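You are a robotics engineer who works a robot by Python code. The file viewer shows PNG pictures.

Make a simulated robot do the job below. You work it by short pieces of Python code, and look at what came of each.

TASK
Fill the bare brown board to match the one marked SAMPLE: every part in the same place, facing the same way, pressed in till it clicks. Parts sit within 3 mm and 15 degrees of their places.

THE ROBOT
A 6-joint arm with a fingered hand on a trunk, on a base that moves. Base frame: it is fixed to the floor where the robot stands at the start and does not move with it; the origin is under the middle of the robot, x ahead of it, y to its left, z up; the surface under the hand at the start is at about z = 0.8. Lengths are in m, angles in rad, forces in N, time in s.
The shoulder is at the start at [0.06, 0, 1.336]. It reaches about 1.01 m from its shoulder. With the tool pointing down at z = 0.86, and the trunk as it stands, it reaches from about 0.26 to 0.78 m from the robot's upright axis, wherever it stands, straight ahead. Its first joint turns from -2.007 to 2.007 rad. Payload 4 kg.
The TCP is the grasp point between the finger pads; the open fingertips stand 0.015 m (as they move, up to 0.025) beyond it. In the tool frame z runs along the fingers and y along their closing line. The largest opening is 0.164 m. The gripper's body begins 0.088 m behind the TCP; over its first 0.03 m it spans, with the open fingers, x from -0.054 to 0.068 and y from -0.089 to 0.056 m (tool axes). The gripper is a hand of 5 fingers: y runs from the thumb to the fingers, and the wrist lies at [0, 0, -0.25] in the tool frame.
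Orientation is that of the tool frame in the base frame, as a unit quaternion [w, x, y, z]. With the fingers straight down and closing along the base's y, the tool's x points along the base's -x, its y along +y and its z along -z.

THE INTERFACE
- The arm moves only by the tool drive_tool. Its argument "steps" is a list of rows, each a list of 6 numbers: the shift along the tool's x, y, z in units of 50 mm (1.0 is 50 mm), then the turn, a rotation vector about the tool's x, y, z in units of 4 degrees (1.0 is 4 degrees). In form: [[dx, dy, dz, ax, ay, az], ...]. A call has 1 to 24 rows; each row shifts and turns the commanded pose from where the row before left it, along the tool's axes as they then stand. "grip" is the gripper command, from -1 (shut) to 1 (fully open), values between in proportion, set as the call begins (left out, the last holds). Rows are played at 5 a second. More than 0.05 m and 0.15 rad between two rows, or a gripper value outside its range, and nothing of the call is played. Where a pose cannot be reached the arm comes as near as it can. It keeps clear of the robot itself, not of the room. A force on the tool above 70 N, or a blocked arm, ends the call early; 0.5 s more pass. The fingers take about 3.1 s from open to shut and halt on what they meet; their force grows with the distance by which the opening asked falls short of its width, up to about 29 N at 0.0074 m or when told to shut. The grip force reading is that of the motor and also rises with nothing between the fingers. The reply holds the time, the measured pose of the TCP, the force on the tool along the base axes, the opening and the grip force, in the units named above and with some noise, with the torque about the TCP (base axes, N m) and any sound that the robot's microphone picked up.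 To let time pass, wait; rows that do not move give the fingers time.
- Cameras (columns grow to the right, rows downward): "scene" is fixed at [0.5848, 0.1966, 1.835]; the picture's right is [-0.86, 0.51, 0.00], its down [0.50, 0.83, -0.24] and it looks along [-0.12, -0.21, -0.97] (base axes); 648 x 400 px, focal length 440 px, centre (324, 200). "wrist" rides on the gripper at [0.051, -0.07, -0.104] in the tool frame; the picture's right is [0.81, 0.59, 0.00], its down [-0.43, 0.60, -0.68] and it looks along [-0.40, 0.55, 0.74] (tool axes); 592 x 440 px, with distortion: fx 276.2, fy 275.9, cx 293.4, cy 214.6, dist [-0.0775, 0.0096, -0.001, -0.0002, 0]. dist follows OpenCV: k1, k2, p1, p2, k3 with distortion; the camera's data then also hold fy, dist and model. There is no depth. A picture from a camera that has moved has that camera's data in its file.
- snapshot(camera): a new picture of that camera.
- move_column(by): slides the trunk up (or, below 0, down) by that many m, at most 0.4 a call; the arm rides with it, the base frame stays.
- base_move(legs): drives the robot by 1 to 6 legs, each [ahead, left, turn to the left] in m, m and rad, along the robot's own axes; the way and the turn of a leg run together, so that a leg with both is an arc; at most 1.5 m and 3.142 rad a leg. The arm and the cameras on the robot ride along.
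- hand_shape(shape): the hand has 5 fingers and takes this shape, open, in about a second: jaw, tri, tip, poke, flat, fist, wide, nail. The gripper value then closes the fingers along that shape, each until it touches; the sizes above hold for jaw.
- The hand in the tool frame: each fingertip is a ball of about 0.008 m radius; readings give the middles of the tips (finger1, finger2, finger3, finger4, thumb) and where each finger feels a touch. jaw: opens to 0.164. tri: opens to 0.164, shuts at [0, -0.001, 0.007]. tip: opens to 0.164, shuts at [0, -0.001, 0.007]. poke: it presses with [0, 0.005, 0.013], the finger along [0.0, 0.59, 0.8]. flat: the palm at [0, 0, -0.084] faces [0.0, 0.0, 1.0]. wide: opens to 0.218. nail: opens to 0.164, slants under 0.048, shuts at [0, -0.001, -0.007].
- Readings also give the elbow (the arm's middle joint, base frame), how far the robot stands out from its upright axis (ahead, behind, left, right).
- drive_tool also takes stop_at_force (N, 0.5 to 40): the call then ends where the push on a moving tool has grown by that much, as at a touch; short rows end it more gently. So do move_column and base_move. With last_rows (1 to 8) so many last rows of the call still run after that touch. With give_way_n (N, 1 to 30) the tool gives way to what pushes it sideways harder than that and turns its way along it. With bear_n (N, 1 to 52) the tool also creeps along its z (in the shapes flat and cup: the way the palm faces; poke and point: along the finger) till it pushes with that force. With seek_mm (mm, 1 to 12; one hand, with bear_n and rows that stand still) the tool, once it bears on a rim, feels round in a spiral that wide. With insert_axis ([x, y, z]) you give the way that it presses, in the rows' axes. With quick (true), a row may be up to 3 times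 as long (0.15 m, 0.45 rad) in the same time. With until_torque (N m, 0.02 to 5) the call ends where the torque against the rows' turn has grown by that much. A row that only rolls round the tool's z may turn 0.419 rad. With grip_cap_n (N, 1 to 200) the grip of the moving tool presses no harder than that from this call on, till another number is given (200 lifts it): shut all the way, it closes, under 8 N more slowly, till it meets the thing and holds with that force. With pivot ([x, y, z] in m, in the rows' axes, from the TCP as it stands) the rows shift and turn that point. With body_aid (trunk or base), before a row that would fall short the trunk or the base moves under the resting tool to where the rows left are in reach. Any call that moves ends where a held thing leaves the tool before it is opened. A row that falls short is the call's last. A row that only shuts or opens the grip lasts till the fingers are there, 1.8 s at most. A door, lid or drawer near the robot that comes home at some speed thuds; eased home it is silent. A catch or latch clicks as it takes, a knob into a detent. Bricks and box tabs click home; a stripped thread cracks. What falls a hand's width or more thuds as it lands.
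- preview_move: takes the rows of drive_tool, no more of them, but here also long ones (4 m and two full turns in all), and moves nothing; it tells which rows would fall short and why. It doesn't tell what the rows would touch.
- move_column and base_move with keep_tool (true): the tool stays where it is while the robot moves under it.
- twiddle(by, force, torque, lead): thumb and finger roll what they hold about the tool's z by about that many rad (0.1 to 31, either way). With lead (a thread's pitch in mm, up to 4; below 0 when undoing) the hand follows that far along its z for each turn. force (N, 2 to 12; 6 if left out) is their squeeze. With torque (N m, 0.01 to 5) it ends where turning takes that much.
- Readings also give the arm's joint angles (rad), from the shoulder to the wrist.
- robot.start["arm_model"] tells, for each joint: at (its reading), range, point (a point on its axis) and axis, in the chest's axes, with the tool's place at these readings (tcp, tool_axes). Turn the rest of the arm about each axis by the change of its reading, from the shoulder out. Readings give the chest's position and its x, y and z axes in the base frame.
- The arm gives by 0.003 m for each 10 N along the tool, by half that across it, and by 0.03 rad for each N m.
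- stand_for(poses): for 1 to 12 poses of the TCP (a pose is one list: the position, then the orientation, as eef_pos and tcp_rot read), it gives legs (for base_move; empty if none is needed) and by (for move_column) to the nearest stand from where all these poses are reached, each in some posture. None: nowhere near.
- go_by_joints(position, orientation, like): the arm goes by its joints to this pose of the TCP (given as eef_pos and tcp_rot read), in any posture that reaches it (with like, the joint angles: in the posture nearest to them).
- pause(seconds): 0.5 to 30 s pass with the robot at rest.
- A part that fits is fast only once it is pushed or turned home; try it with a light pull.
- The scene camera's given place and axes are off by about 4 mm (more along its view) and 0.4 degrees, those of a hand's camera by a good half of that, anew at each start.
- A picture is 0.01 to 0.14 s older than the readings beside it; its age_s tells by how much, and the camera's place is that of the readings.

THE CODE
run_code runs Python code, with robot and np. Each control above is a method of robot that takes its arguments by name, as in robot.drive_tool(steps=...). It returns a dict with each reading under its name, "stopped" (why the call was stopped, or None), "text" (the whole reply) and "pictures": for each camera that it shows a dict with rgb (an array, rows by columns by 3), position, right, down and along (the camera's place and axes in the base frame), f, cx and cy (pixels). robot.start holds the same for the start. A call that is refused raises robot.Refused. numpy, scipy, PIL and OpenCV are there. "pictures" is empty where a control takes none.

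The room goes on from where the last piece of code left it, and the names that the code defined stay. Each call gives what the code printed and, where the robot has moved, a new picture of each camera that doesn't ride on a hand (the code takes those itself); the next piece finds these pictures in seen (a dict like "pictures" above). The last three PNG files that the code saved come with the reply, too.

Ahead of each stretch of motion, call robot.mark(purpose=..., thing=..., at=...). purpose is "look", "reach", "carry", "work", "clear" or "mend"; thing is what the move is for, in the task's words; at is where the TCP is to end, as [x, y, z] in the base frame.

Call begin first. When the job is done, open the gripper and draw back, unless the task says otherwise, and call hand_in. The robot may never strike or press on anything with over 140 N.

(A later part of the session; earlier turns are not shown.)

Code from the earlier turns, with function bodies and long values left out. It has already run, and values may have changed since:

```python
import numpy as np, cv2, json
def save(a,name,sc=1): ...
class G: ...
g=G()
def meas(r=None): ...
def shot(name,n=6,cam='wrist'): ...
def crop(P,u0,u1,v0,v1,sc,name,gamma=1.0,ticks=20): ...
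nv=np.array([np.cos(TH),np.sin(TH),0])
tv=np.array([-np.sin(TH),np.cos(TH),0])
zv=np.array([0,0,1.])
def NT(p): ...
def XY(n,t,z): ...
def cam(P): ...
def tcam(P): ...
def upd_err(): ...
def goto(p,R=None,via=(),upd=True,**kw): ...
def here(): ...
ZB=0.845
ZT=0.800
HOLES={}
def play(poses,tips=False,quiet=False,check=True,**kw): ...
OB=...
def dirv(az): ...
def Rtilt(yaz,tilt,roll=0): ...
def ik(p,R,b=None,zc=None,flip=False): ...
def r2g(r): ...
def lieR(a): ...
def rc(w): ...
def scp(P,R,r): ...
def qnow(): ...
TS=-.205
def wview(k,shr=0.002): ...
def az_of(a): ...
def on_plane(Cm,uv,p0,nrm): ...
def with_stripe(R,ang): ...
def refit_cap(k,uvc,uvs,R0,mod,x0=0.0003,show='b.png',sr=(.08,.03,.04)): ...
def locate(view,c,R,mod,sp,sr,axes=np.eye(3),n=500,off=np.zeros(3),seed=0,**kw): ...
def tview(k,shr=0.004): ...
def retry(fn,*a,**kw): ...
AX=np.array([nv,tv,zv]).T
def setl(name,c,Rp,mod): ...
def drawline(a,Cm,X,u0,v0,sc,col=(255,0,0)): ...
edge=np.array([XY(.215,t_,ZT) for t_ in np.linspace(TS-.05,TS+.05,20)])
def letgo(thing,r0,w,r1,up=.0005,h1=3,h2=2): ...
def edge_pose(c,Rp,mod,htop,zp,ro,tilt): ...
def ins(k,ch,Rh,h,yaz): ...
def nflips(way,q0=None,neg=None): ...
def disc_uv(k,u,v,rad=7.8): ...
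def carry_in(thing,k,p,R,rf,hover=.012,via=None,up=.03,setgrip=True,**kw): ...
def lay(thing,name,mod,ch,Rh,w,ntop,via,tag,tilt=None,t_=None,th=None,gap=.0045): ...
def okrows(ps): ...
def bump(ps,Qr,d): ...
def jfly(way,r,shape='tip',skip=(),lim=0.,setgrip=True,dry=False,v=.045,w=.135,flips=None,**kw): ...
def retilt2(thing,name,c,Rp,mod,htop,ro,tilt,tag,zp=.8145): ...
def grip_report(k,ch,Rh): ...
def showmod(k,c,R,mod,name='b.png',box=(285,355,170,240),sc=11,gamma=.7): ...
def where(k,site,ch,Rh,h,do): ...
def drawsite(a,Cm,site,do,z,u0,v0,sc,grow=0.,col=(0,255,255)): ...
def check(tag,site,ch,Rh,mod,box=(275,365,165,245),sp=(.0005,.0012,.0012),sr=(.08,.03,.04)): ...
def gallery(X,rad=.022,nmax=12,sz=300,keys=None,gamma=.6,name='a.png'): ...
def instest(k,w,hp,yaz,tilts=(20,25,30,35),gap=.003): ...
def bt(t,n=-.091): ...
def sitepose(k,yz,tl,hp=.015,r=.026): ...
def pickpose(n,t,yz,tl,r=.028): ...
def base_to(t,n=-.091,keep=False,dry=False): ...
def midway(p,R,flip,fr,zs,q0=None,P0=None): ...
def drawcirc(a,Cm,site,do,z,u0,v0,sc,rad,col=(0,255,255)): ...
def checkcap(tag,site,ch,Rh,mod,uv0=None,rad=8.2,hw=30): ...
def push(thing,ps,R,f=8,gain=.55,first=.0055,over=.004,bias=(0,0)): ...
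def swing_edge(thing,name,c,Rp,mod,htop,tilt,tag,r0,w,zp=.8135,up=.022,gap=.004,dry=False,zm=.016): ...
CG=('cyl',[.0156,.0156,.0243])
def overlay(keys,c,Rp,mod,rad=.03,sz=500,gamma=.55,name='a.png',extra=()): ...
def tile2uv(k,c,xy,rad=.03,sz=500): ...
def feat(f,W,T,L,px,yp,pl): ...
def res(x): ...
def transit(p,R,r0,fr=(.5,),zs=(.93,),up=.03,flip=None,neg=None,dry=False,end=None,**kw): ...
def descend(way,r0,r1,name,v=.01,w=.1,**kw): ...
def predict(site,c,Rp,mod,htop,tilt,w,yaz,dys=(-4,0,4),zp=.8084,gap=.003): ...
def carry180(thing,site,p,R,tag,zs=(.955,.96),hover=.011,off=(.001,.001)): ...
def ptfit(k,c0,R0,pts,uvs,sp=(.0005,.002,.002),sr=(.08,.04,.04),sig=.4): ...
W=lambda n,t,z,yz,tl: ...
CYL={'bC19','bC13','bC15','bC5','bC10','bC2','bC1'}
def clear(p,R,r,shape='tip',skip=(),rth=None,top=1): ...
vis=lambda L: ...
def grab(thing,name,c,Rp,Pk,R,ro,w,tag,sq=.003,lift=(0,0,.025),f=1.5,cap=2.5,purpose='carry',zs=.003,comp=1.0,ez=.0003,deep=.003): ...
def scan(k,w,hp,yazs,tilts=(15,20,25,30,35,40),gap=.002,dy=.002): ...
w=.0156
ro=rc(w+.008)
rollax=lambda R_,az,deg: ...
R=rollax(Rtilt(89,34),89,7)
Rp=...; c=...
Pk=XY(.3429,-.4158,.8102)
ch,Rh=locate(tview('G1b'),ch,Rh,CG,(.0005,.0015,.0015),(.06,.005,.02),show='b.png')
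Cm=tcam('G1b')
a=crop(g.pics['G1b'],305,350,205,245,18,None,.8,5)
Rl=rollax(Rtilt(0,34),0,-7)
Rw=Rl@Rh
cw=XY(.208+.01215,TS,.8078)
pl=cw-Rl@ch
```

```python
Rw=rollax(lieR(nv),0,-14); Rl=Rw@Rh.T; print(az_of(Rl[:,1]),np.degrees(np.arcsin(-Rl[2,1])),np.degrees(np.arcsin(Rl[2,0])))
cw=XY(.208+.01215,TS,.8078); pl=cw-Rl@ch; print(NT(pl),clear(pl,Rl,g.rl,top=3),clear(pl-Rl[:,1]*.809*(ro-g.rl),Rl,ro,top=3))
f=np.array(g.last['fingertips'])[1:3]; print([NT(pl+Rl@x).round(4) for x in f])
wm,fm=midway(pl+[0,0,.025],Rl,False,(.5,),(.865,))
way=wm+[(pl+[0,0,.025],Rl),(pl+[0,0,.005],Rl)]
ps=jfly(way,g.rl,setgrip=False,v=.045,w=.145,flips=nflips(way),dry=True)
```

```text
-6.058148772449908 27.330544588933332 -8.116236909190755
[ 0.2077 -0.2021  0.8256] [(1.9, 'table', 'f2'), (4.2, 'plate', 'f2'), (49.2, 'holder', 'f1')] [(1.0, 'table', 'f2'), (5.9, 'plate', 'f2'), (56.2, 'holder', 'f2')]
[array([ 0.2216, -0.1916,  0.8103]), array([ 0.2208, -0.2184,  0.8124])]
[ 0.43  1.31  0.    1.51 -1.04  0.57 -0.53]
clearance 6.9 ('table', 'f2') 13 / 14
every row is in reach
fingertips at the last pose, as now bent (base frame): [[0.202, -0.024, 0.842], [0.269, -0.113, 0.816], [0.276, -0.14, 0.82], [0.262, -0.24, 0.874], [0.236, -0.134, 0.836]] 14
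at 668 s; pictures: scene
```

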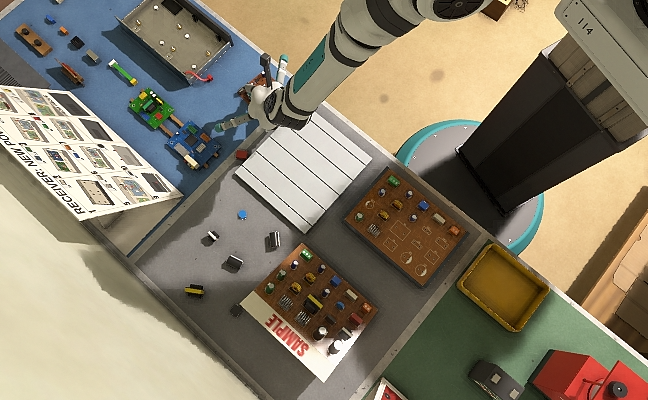

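```python
robot.mark(purpose='carry',thing='green capacitor for C10',at=list(pl))
r=retry(jfly,way,g.rl,setgrip=False,v=.045,w=.145,flips=nflips(way))
P=shot('G2',6); a=crop(P,260,440,150,290,5,None,.7,10); drawline(a,cam('G2'),edge,260,150,5); save(a,'a.png')
c3,R3=locate(tview('G2'),ch,Rh,CG,(.0005,.0015,.0015),(.06,.005,.02),show='b.png'); grip_report('G2',c3,R3); print([NT((g.R@R3)[:,i]).round(3) for i in range(3)],NT(here()+g.R@c3))
```

```text
clearance 6.9 ('table', 'f2') 13 / 14
t 671.5 ntz [ 0.2086 -0.2013  0.8318] err [0.6 1.  1.2] deg [0.1 0.  0.2] F [0.1, 0.8, -0.1] w 0.0301 gf 0.0 stop 
    touch: [-, [0.0093, 0.0194, 0.0083], [-0.0083, 0.0205, 0.0089], -, -]
coarse [-0.2  0.7  1. ] [ 0.4 -0.1  0.2] 24.5
fit d [ 1.3 -1.2 -2.7] rot [-7.9 -0.  -0.5] sd [0.3 0.6 0.7] [2.3 0.3 1. ] n 32 rms 0.53 dims [15.6 15.6 24.3]
balls in part frame (mm) [[-12.4, 2.7, -1.5], [15.7, 0.6, -0.7]]
[array([-0.008, -0.97 ,  0.244]), array([-0.131,  0.243,  0.961]), array([-0.991, -0.024, -0.129])] [ 0.2214 -0.2029  0.8157]
at 671 s; pictures: scene, a.png, b.png
```

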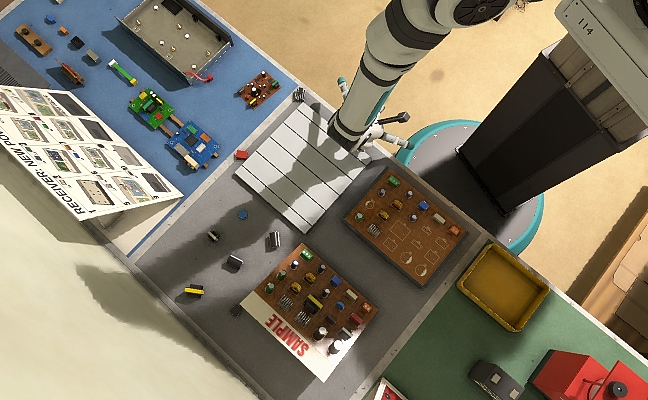

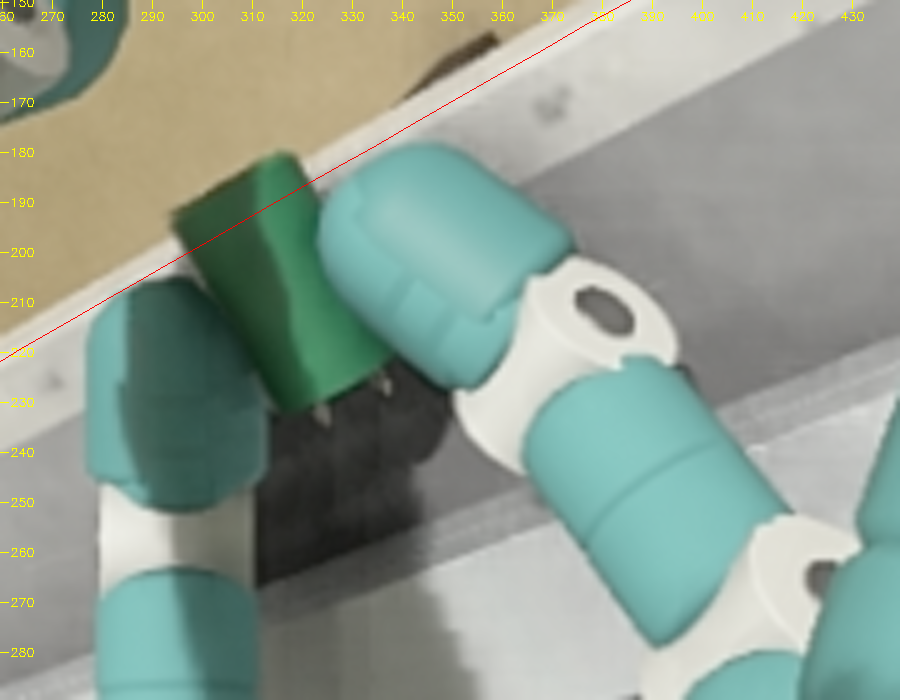

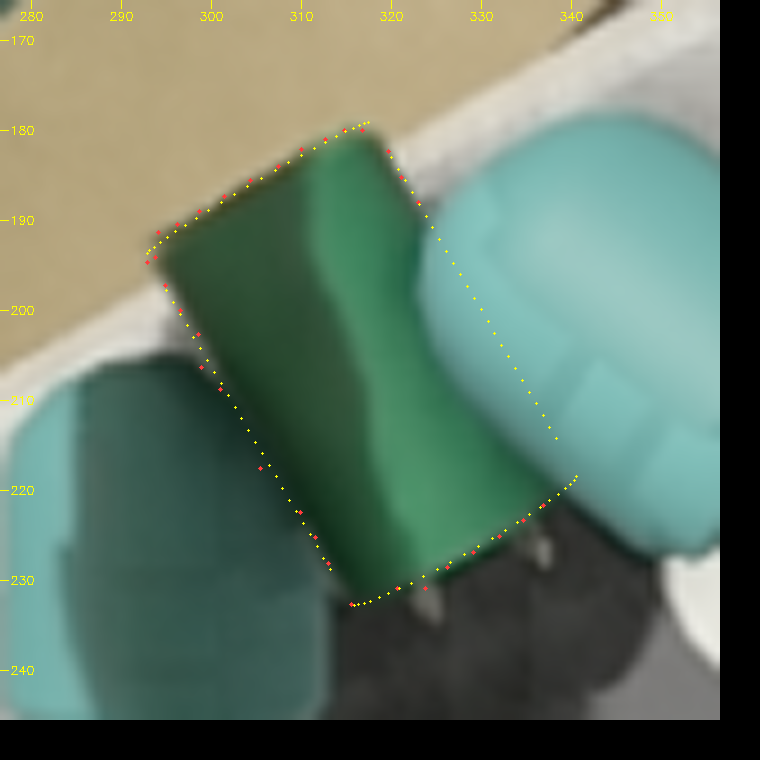

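```python
pl2=pl+XY(-.001,0,0)
r=goto(pl2-[0,0,.004],Rl,v=.003,stop_at_force=1.5,upd=False); g.R=Rl
if not r['stopped']: upd_err()
print('vs plan',(NT(here()-pl2)*1e3).round(1)); ro=rc(w+2*.0045)
r=letgo('green capacitor for C10',g.rl,w,ro,up=.001); upd_err()
P=shot('G3',6); a=crop(P,260,440,150,290,5,None,.7,10); drawline(a,cam('G3'),edge,260,150,5); save(a,'a.png')
c,Rp=locate(wview('G3'),np.r_[(here()+g.R@(ch+[0,.809*(ro-g.rl),0]))[:2],ZT+.0078],lieR(nv),CG,(.003,.003,.0008),(.005,.005,.07),axes=AX,show='b.png'); print(NT(c),az_of(-Rp[:,2])); setl('grR',c,Rp,CG)
```

```text
t 672.9 ntz [ 0.2059 -0.2012  0.8244] err [-2.6 -0.7 -7.4] deg [0.1 0.  0.2] F [-0.4, -0.1, 1.9] w 0.0296 gf 0.1 stop stopped in row 5: the force on the tool changed by as much a
    touch: [-, [0.008, 0.019, 0.0083], [-0.0082, 0.0193, 0.0079], -, -]
vs plan [-0.8  0.9 -1.2]
t 674.2 ntz [ 0.2006 -0.2005  0.8283] err [-0.5 -0.   0.4] deg [0.1 0.  0.2] F [0.7, -0.1, 0.3] w 0.0412 gf 0.1 stop 
    mean force: [-0.21, -0.37, -0.17]
t 674.9 ntz [ 0.198  -0.2005  0.8311] err [ 0.4 -0.1  1.4] deg [0.1 0.  0.2] F [-0.4, 0.0, 0.1] w 0.0527 gf 0.2 stop 
    mean force: [0.12, -0.07, -0.11]
x of f2,f3 [ 20.1 -20.4] free
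coarse [ 1.9 -0.7  0.2] [-0.1  0.  -0.3] 26.4
fit d [ 0.2  0.2 -0.5] rot [-0.  -0.1 -0. ] sd [0.2 0.3 0.6] [0.3 0.3 0.7] n 48 rms 0.67 dims [15.6 15.6 24.3]
[ 0.2208 -0.2048  0.8075] -0.25802663667396025
at 675 s; pictures: scene, a.png, b.png
```

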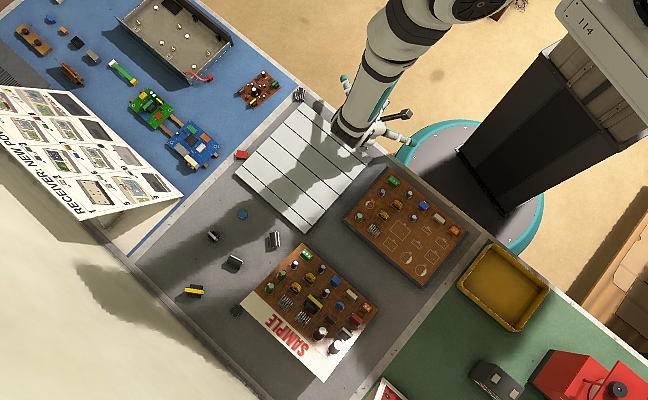

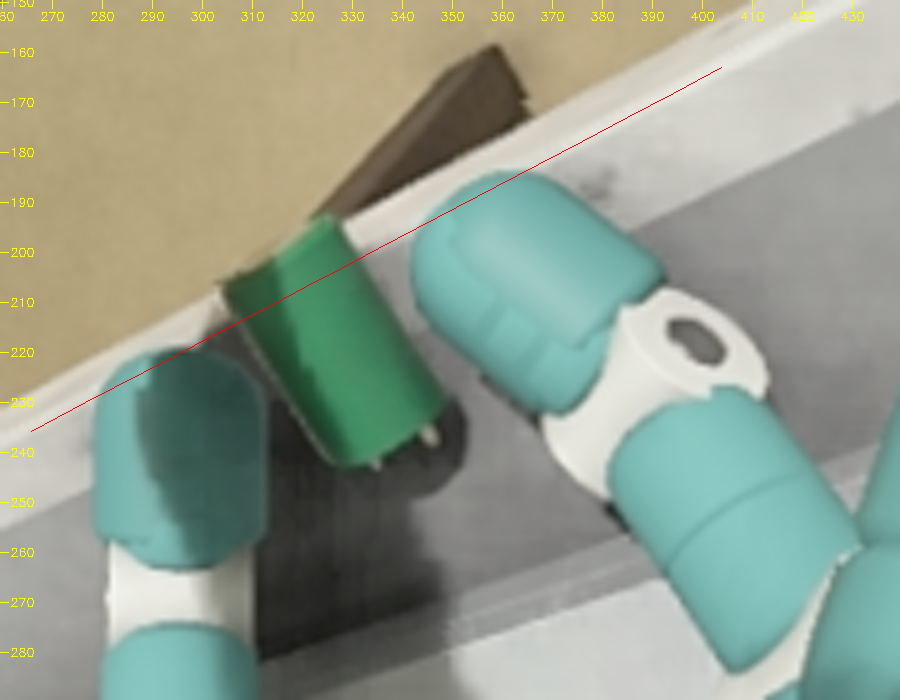

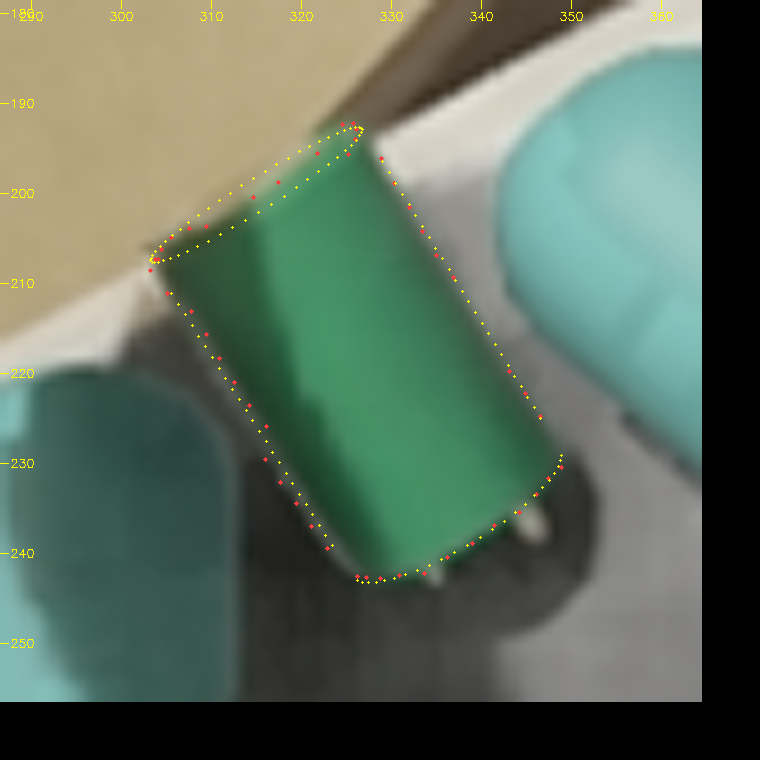

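```python
c,Rp=retilt2('green capacitor for C10','grR',c,Rp,CG,.005,ro,-68,'G4')
```

```text
clearance 3.0 ('table', 'f2') 0 / 15
t 679.0 ntz [ 0.1977 -0.2058  0.7892] err [ 1.2 -0.8 -2. ] deg [ 0.2 -0.1  0.1] F [0.1, 0.3, -1.2] w 0.0528 gf 0.0 stop 
[1.26, 1.831, 0.0, 1.431, -1.517, -1.192, -0.129]
coarse [-0.2 -0.4 -0.8] [ 0.1  0.2 -0.5] 25.2
fit d [ 0.3 -0.2  0.3] rot [-0.   0.1  2. ] sd [0.8 0.3 0.2] [0.3 0.3 0.6] n 50 rms 0.52 dims [15.6 15.6 24.3]
[ 0.2209 -0.2054  0.807 ] 1.2201690678596413 [ 0.2146 -0.2058  0.8125] [[0.0201, 0.0283, 0.0056], [-0.0204, 0.0276, 0.0069]]
at 679 s; pictures: scene, b.png, a.png
```

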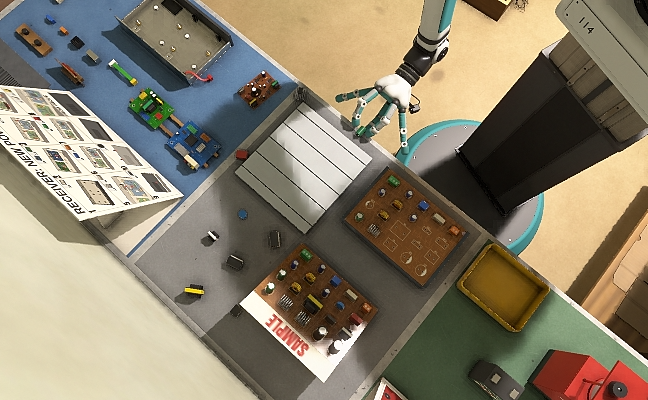

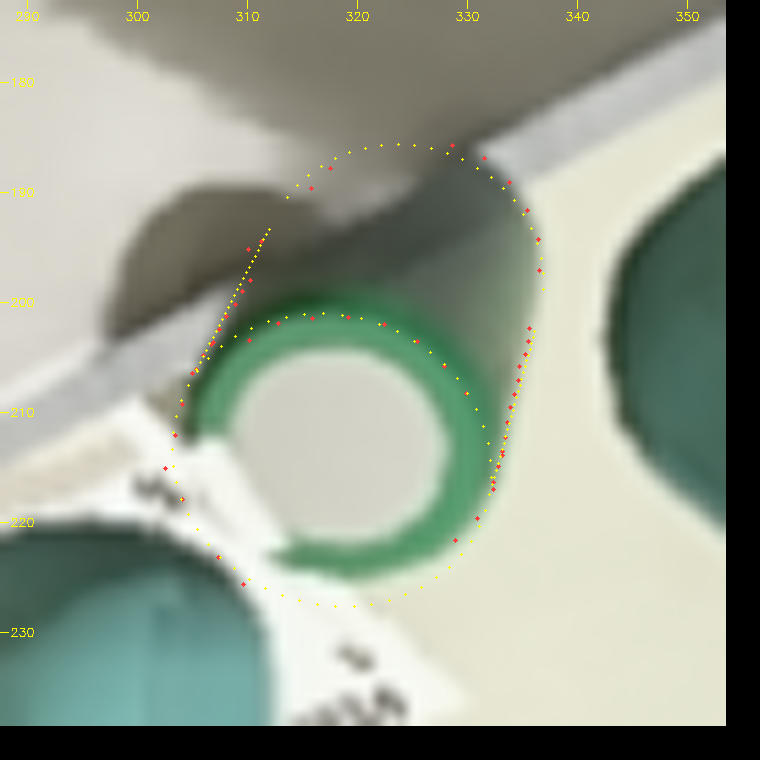

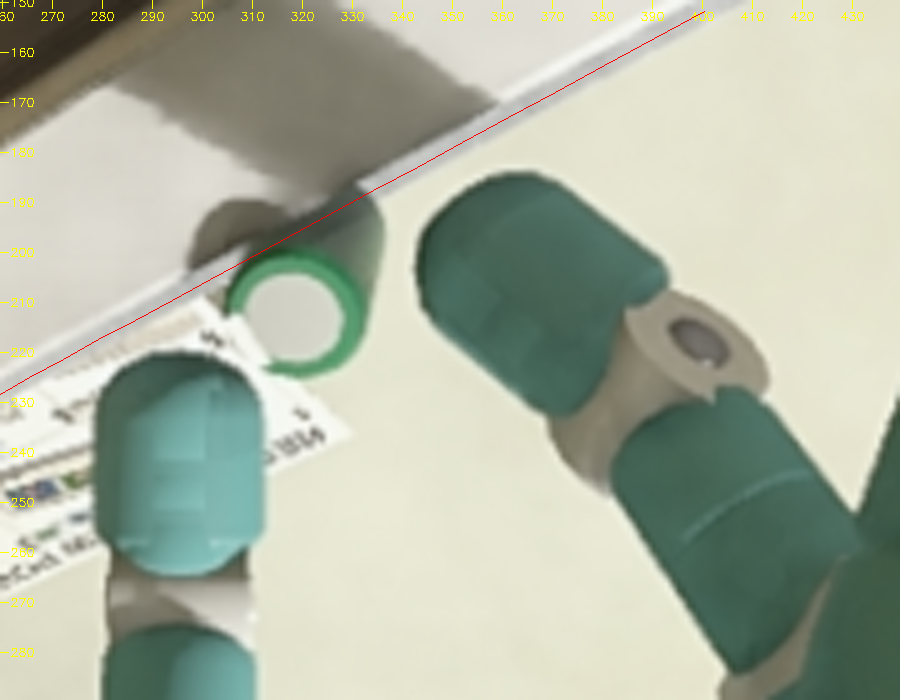

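```python
uvc,rad=disc_uv('G4',318.3,212.8,9.3); print(uvc,rad)
Cm=cam('G4')
for n_ in(.207,.2085,.21):
    X=on_plane(Cm,uvc,XY(n_,0,0),nv); Xs=on_plane(Cm,np.array([310.9,217.3]),XY(n_,0,0),nv); d=NT(Xs-X); print(NT(X),np.degrees(np.arctan2(d[2],-d[1])))
a=crop(g.pics['G4'],298,338,195,232,20,'a.png',1.6,2)
scan('C10',.0156,.0192,(-20,-16,-12,-8,-4),tilts=(16,19,22,25,28))
```

```text
[317.8448 213.9093] 9.833142968243608
[ 0.207  -0.2047  0.8063] -1.118801625962615
[ 0.2085 -0.2052  0.8067] -1.1188016259612297
[ 0.21   -0.2058  0.8072] -1.1188016259613263
-20   2.6 C15/th   2.1 C5/f2   1.4 C5/f2   0.6 C5/f2  -0.9 C5/f2
-16   1.8 C15/th   3.5 L9/f2   3.2 C5/f2   1.9 C5/f2   0.7 C5/f2
-12   1.6 C15/th   3.0 L9/f2   2.8 Q4/f2   2.1 Q4/f2   1.7 Q4/f2
-8   1.6 C15/th   2.7 L9/f2   2.4 Q4/f2   1.4 Q4/f2   0.5 Q4/f2
-4   1.6 C15/th   1.9 L9/f2   2.0 L9/f2   2.1 L9/f2   1.0 Q4/f2
at 679 s; pictures: a.png
```

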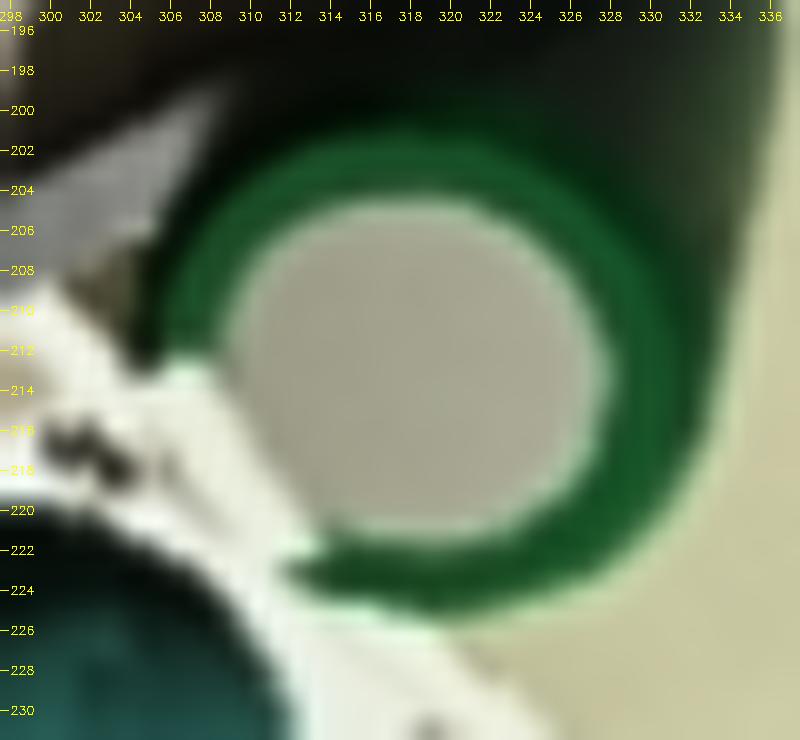

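```python
uvc=np.array([318.3,212.9])
for n_ in(.207,.2085,.21):
    pp=[on_plane(Cm,np.array(u),XY(n_,0,0),nv) for u in(uvc,(308.0,212.6),(313.6,221.8))]
    d=NT((pp[1]+pp[2])/2-pp[0]); e=NT(pp[2]-pp[1]); print(NT(pp[0]),'mid',np.degrees(np.arctan2(d[2],-d[1])),'edge',np.degrees(np.arctan2(e[1],e[2])),np.linalg.norm(e))
```

```text
[ 0.207  -0.2041  0.8059] mid 2.763594395142917 edge -2.3343218727754813 0.0059636104816467965
[ 0.2085 -0.2047  0.8063] mid 2.7635943951423685 edge -2.3343218727754977 0.0060320120207324026
[ 0.21   -0.2052  0.8068] mid 2.7635943951418565 edge -2.3343218727752664 0.006100413559818009
at 679 s; pictures: none, as the robot has not moved
```

```python
print(CYL)
for k in('L9','L14'):
    n_,t_,_=HOLES[k]; OB['b'+k]=(XY(n_,t_,ZB+.015),np.array([tv,zv,nv]).T,np.array([.0106,.0106,.0045])); 
    (CYL.add if isinstance(CYL,set) else CYL.append)('b'+k)
print(OB['bQ4'],OB['bC5'])
for hp in(.0185,.0195):
    print(hp); scan('C10',.0156,hp,(-8,-4,0,4,8),tilts=(16,19,22,25,28),gap=.0015)
```

```text
{'bC10', 'bC15', 'bC1', 'bC13', 'bC19', 'bC5', 'bC2'}
(array([0.3879, 0.1051, 0.86  ]), array([[ 0.9521, -0.3057,  0.    ],
       [ 0.3057,  0.9521,  0.    ],
       [ 0.    ,  0.    ,  1.    ]]), array([0.0082, 0.0115, 0.015 ])) (array([0.4013, 0.0627, 0.8572]), array([[ 0.9521, -0.3057,  0.    ],
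       [ 0.3057,  0.9521,  0.    ],
       [ 0.    ,  0.    ,  1.    ]]), array([0.008 , 0.008 , 0.0122]))
0.0185
-8   0.9 C15/th   3.2 C15/th   2.2 Q4/f2   1.3 Q4/f2   0.6 Q4/f2
-4   0.9 C15/th   3.2 C15/th   3.0 Q4/f2   1.9 Q4/f2   0.6 Q4/f2
0   0.9 C15/th   3.1 L9/f2   3.1 L9/f2   1.6 Q4/f2   0.0 Q4/f2
4   0.9 C15/th   2.1 L9/f2   2.1 L9/f2   1.8 Q4/f2   0.7 Q4/f2
8   0.7 L9/f2   0.6 L9/f2   0.5 L9/f2   0.3 Q4/f2  -1.1 Q4/f2
0.0195
-8   1.9 C15/th   3.7 L9/f2   2.8 Q4/f2   1.8 Q4/f2   0.9 Q4/f2
-4   1.9 C15/th   3.4 L9/f2   3.4 L9/f2   2.3 Q4/f2   1.3 Q4/f2
0   1.9 C15/th   3.2 L9/f2   3.2 L9/f2   2.6 Q4/f2   1.0 Q4/f2
4   1.9 C15/th   2.6 L9/f2   2.5 L9/f2   2.5 L9/f2   1.3 Q4/f2
8   1.4 L9/f2   1.2 L9/f2   1.0 L9/f2   0.9 L9/f2  -0.4 Q4/f2
at 679 s; pictures: none, as the robot has not moved
```

```python
c=XY(.2208,-.2050,.8075); Rp=lieR(dirv(0.3)); setl('grR',c,Rp,CG)
Pk,R,p=edge_pose(c,Rp,CG,.005,.8084,ro,-68); print(NT(Pk))
robot.mark(purpose='reach',thing='green capacitor for C10',at=list(scp(Pk,R,rc(w))))
ch,Rh=grab('green capacitor for C10','grR',c,Rp,Pk,R,ro,w,'G5',sq=.005,cap=12,lift=(-.002,0,.025)); g.rf=g.rl
```

```text
[ 0.2137 -0.205   0.8084]
t 679.5 ntz [ 0.1963 -0.2045  0.7909] err [-0.6  0.5  2.8] deg [ 0.2 -0.1 -0. ] F [-0.4, 0.3, 0.6] w 0.0528 gf 0.1 stop 
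t 680.8 ntz [ 0.1978 -0.205   0.7894] err [-0.8 -0.1 -3.6] deg [ 0.2 -0.1 -0. ] F [0.5, 0.5, 0.2] w 0.0403 gf 0.2 stop 
    mean force: [-0.09, -0.16, -0.38]
t 681.7 ntz [ 0.1991 -0.205   0.7899] err [0.4 0.3 2.9] deg [ 0.1 -0.1 -0.1] F [-0.9, 0.3, 0.6] w 0.0402 gf 0.2 stop 
    touch: [-, [0.0174, 0.0164, 0.0099], -, -, -]
pinch pt [ 0.2141 -0.2049  0.8083] want [ 0.2137 -0.205   0.8084]
t 683.0 ntz [ 0.2018 -0.2044  0.7956] err [0.6 0.8 0.7] deg [ 0.  -0.3 -0. ] F [-0.1, 0.0, 6.1] w 0.0324 gf 11.9 stop 
    mean force: [0.56, 0.17, 2.98]
    touch: [-, [0.0112, 0.0139, 0.0083], [-0.0105, 0.0144, 0.0085], -, -]
t 684.3 ntz [ 0.1988 -0.2054  0.8157] err [ 0.  -0.5 -4.2] deg [ 0.1  0.1 -0.1] F [0.3, 0.0, 0.2] w 0.0313 gf 12.2 stop 
    touch: [-, [0.0077, 0.012, 0.0035], [-0.0083, 0.0118, 0.0042], -, -]
[[0.0145, 0.0119, 0.0043], [-0.0143, 0.0128, 0.0035]] [-0.0001, -0.0127, 0.0012]
at 684 s; pictures: scene, a.png
```

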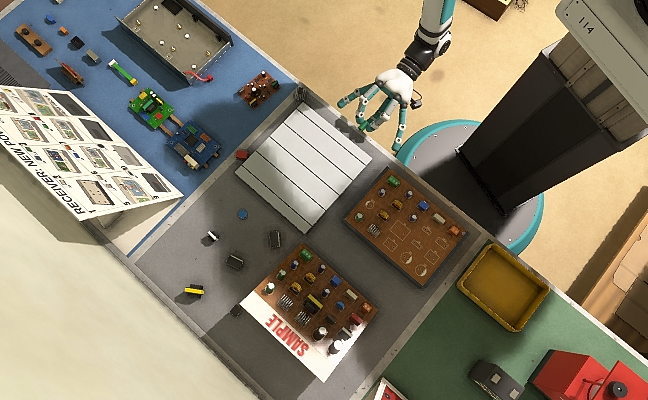

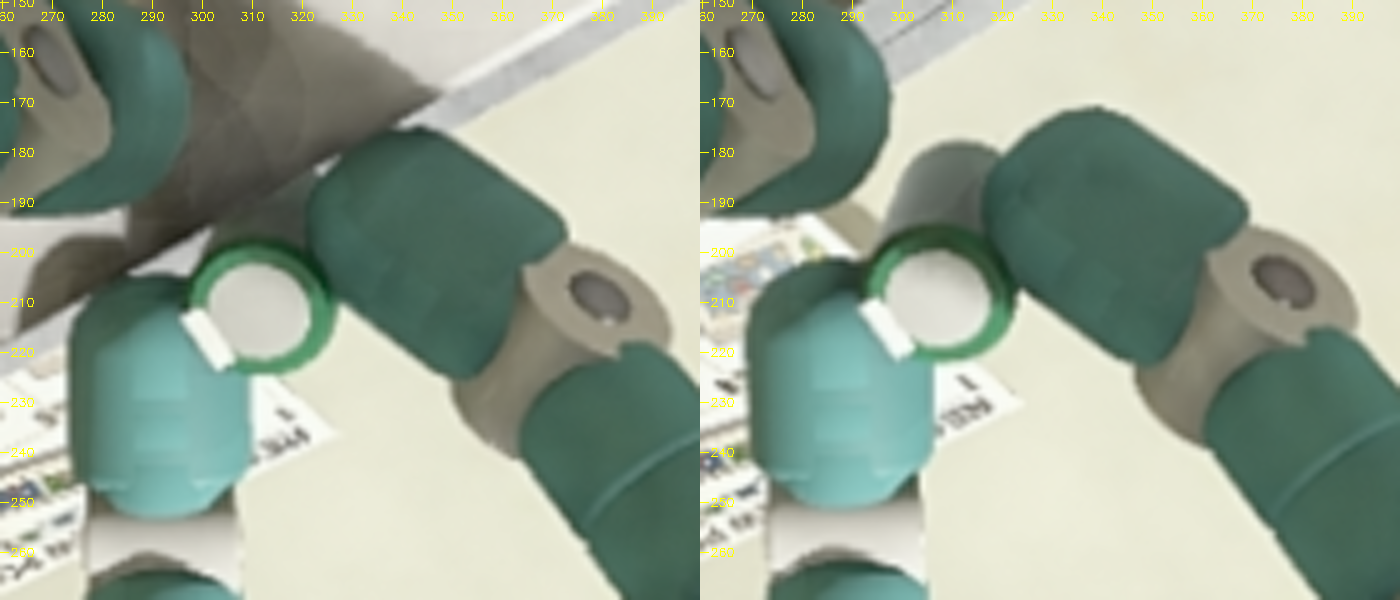

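```python
r=play([(g.p,g.R)]*3,grip=r2g(g.rl),grip_cap_n=18); print(r['fingertips'][1:3],r['fingertips'][4],g.rl)
P=shot('G6',6); save(crop(P,280,350,170,240,12,None,.7,5),'a.png')
```

```text
t 685.4 ntz [ 0.1989 -0.2052  0.8154] err [ 0.   0.2 -0.3] deg [ 0.2 -0.1 -0. ] F [-0.1, 0.9, -0.4] w 0.027 gf 0.1 stop 
    mean force: [-0.1, 0.09, -0.19]
    touch: [-, [0.0075, 0.0182, 0.0074], [-0.0081, 0.0181, 0.0082], -, -]
[[0.0145, 0.0183, 0.0079], [-0.0151, 0.0195, 0.0079]] [-0.0002, -0.0208, 0.006] 0.02187074829931973
at 687 s; pictures: scene, a.png
```

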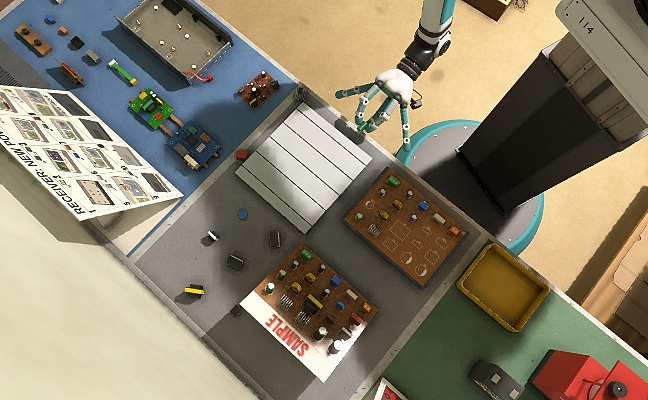

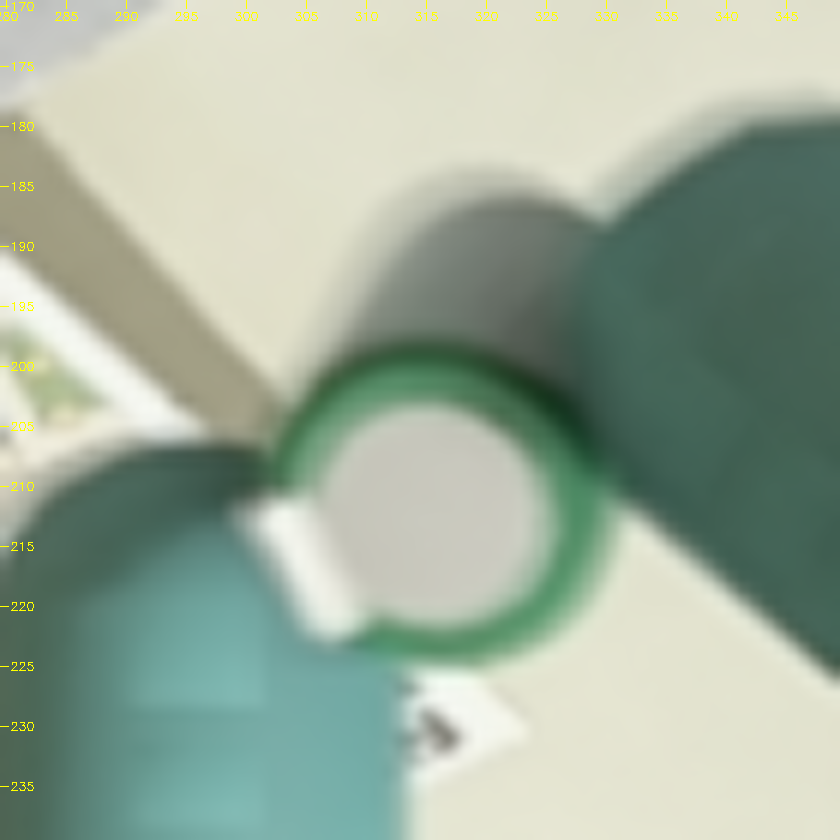

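```python
P=shot('G7',6); save(crop(P,280,350,170,240,12,None,.7,5),'a.png')
```

```text
at 687 s; pictures: a.png
```

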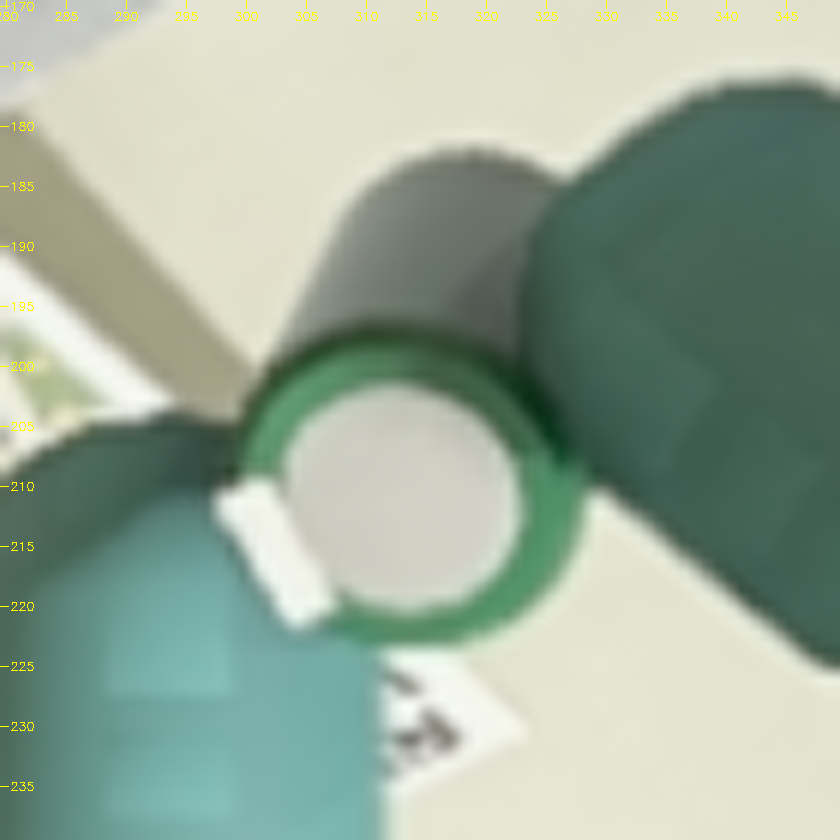

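```python
ch,Rh=refit_cap('G7',np.array([313.0,210.8]),np.array([302.7,215.4]),Rh,CG,x0=0.0); grip_report('G7',ch,Rh)
p,R=ins('C10',ch,Rh,.0243,0); print('stripe az',az_of((R@Rh)[:,0]))
r1=rc(w+.003); print(clear(p,R,g.rf,top=3),clear(p-R[:,1]*.809*(r1-g.rf),R,r1,top=3),ik(p,R).round(2),ik(p,R,flip=True).round(2))
```

```text
fit d [ 0.2 -0.5 -0.4] rot [-0.6 -0.5  0.3] sd [0.3 0.5 0.7] [0.5 1.  2.1] n 40 rms 0.3 dims [15.6 15.6 24.3]
roll -3.5 c [ 0.2 20.6 14. ] axis [ 0.008 -0.377 -0.926] stripe [-0.998 -0.06   0.016]
balls in part frame (mm) [[-14.2, -0.7, 6.6], [15.3, 2.2, 5.9]]
ins yaz 3.7 tilt 22.1 roll 0.5 pinch h 19.7
stripe az -90.00000000000004
[(4.7, 'bC15', 'th'), (5.1, 'bL9', 'f2'), (6.0, 'bQ4', 'f2')] [(2.1, 'bL9', 'f2'), (4.7, 'bQ4', 'f2'), (10.5, 'bC15', 'th')] [ 0.05  1.28  0.    1.55 -0.24  0.68 -0.21] [ 0.05  1.28  0.    1.55  2.91 -0.68  2.93]
at 687 s; pictures: b.png
```

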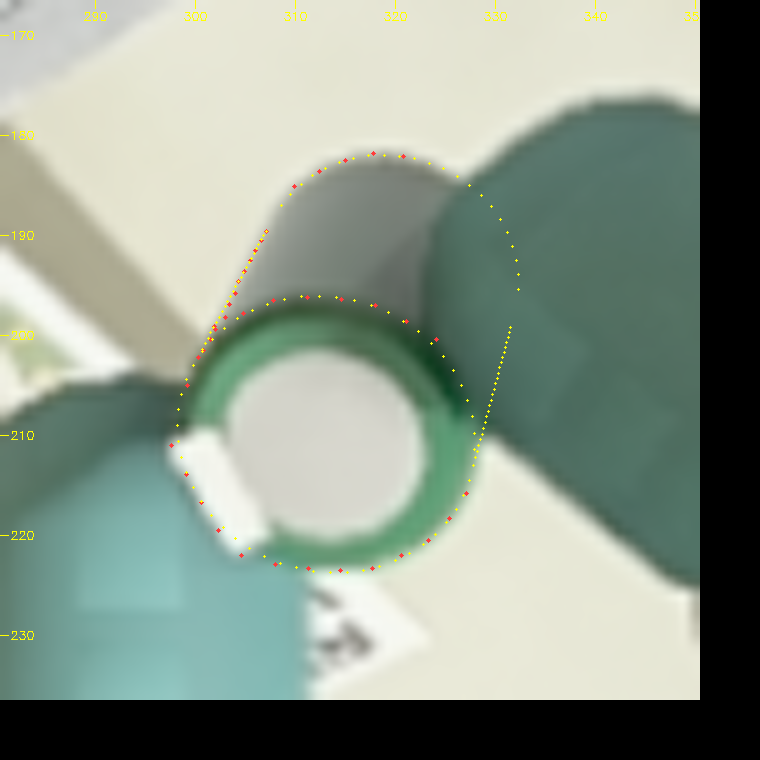

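```python
Rh=with_stripe(Rh,2.8); p,R=ins('C10',ch,Rh,.0243,0); print(clear(p-R[:,1]*.809*(r1-g.rf),R,r1,top=3))
r=carry_in('green capacitor for C10','C10',p,R,g.rf,hover=.010,up=.034,setgrip=False)
c3,R3,do=checkcap('G8','C10',ch,Rh,CG,rad=9.7,hw=36); print(NT(do)*1e3)
```

```text
ins yaz 0.9 tilt 22.1 roll 0.5 pinch h 19.7
[(3.1, 'bL9', 'f2'), (5.8, 'bQ4', 'f2'), (10.2, 'bC15', 'th')]
clearance 7.2 ('table', 'th') 1 / 14
t 690.7 ntz [ 0.3481 -0.0649  0.8918] err [0.1 0.7 3.9] deg [ 0.2 -0.   0.1] F [0.0, -0.7, -0.2] w 0.028 gf 0.1 stop 
    touch: [-, [0.0077, 0.0178, 0.0058], [-0.0081, 0.0157, 0.0065], -, -]
fit d [ 0.  -0.8 -0.1] rot [-0.1 -0.3  0.1] sd [0.4 0.5 0.8] [0.5 0.9 1.1] n 36 rms 0.38 dims [15.6 15.6 24.3]
balls in part frame (mm) [[-13.0, 0.9, 8.3], [12.7, 1.6, 7.5]]
base [-1.7 -1.  15.1] pins [-1.7 -1.  11.1] lean n,t [-0.2  0.2] yaw 0.2
[1.3 1.7 0. ]
at 691 s; pictures: scene, b.png, a.png
```

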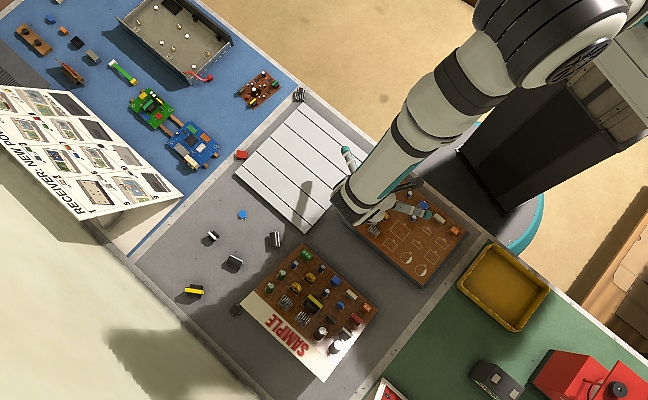

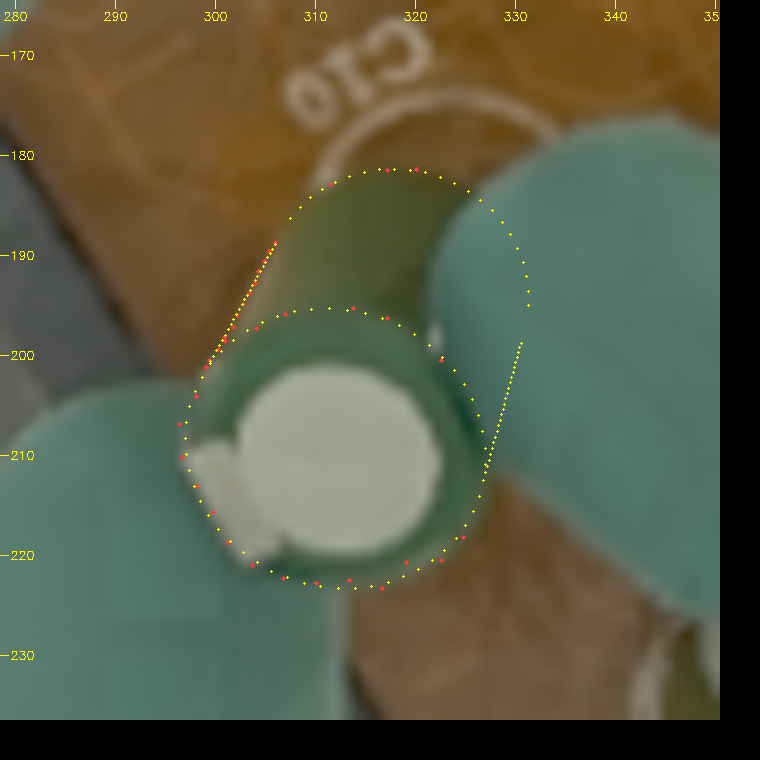

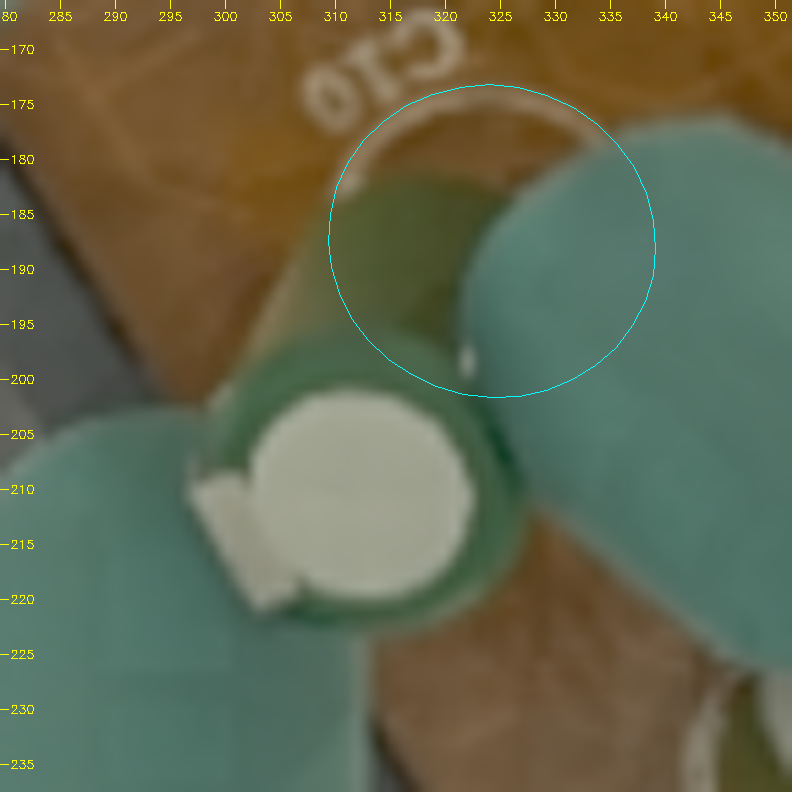

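```python
ps=here()-XY(-.0017,-.0010,.0151); 
r=push('green capacitor for C10',ps,R,2.5,over=-.001,gain=.7)
c3,R3,do=checkcap('G9','C10',c3,R3,CG,rad=9.7,hw=36); print(NT(do)*1e3)
```

```text
t 693.4 ntz [ 0.3498 -0.0646  0.8771] err [ 0.1 -0.4 -0.6] deg [ 0.2 -0.   0.2] F [-0.8, 0.8, 1.9] w 0.0285 gf 0.1 stop 
    touch: [-, [0.0073, 0.0176, 0.006], [-0.0085, 0.0177, 0.0068], -, -]
vs seat (n,t,z mm) [-0.  -0.7  0.4] no snap
fit d [ 0.2 -0.6  0.8] rot [ 2.7 -0.6  0.1] sd [0.4 0.6 0.7] [0.8 1.2 1.1] n 34 rms 0.41 dims [15.6 15.6 24.3]
balls in part frame (mm) [[-12.6, 0.8, 6.8], [14.0, 1.4, 4.8]]
base [-0.8  0.1  2.3] pins [-1.   0.1 -1.7] lean n,t [2.4 0.8] yaw 0.4
[0.9 1.  0. ]
at 693 s; pictures: scene, b.png, a.png
```

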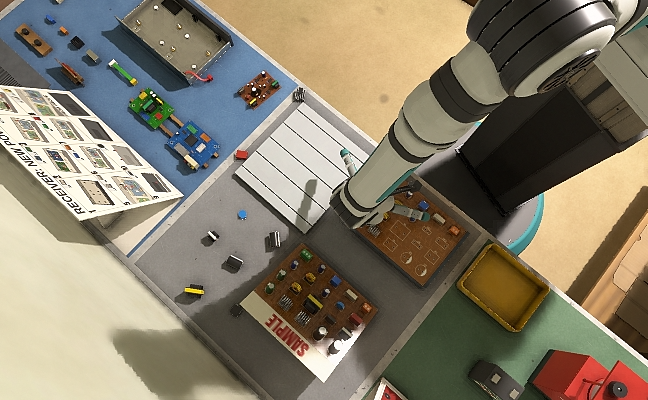

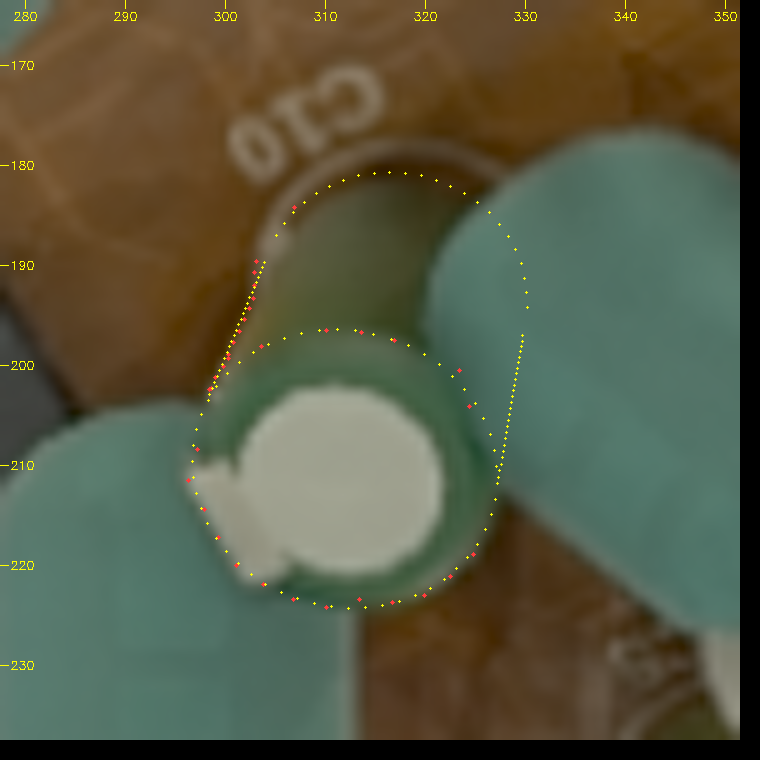

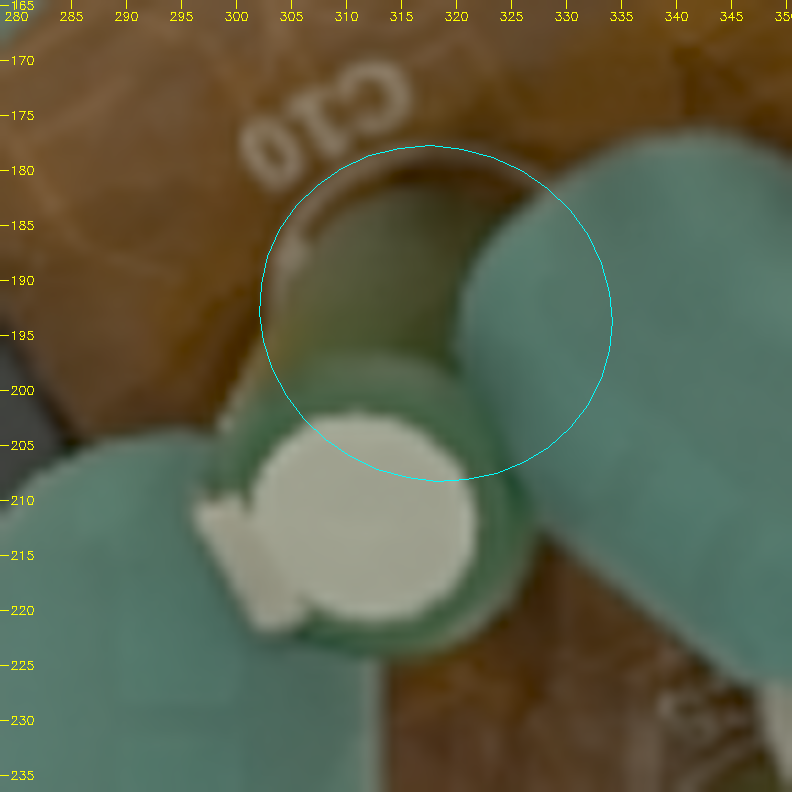

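```python
robot.mark(purpose='work',thing='green capacitor for C10',at=list(ps))
r=goto(here()-[0,0,.007],R,v=.0015,stop_at_force=8,upd=False); g.R=R
print('vs seat',(NT(meas()[0]-ps)*1e3).round(1),'SNAP' if 'snap' in r['text'] else 'no snap')
c3,R3,do=checkcap('G10','C10',c3,R3,CG,rad=9.7,hw=36)
```

```text
t 695.2 ntz [ 0.3502 -0.065   0.8756] err [ 0.6 -0.6 -2.1] deg [ 0.1 -0.2  0.3] F [-0.6, 0.1, 4.8] w 0.0281 gf 0.1 stop stopped in row 7: the force on the tool changed by as much a
    touch: [-, [0.008, 0.0171, 0.0056], [-0.0082, 0.0161, 0.0067], -, -]
    heard: snap
vs seat [ 0.4 -1.  -1.1] SNAP
fit d [ 0.2 -0.1  0.5] rot [ 0.3 -0.6  0.1] sd [0.4 0.6 0.8] [0.7 0.9 1.1] n 35 rms 0.58 dims [15.6 15.6 24.3]
balls in part frame (mm) [[-12.3, 1.6, 7.1], [13.8, 1.6, 5.8]]
base [-1.3  0.1  0.7] pins [-1.5  0.  -3.3] lean n,t [2.5 1.5] yaw 0.6
at 695 s; pictures: scene, b.png, a.png
```

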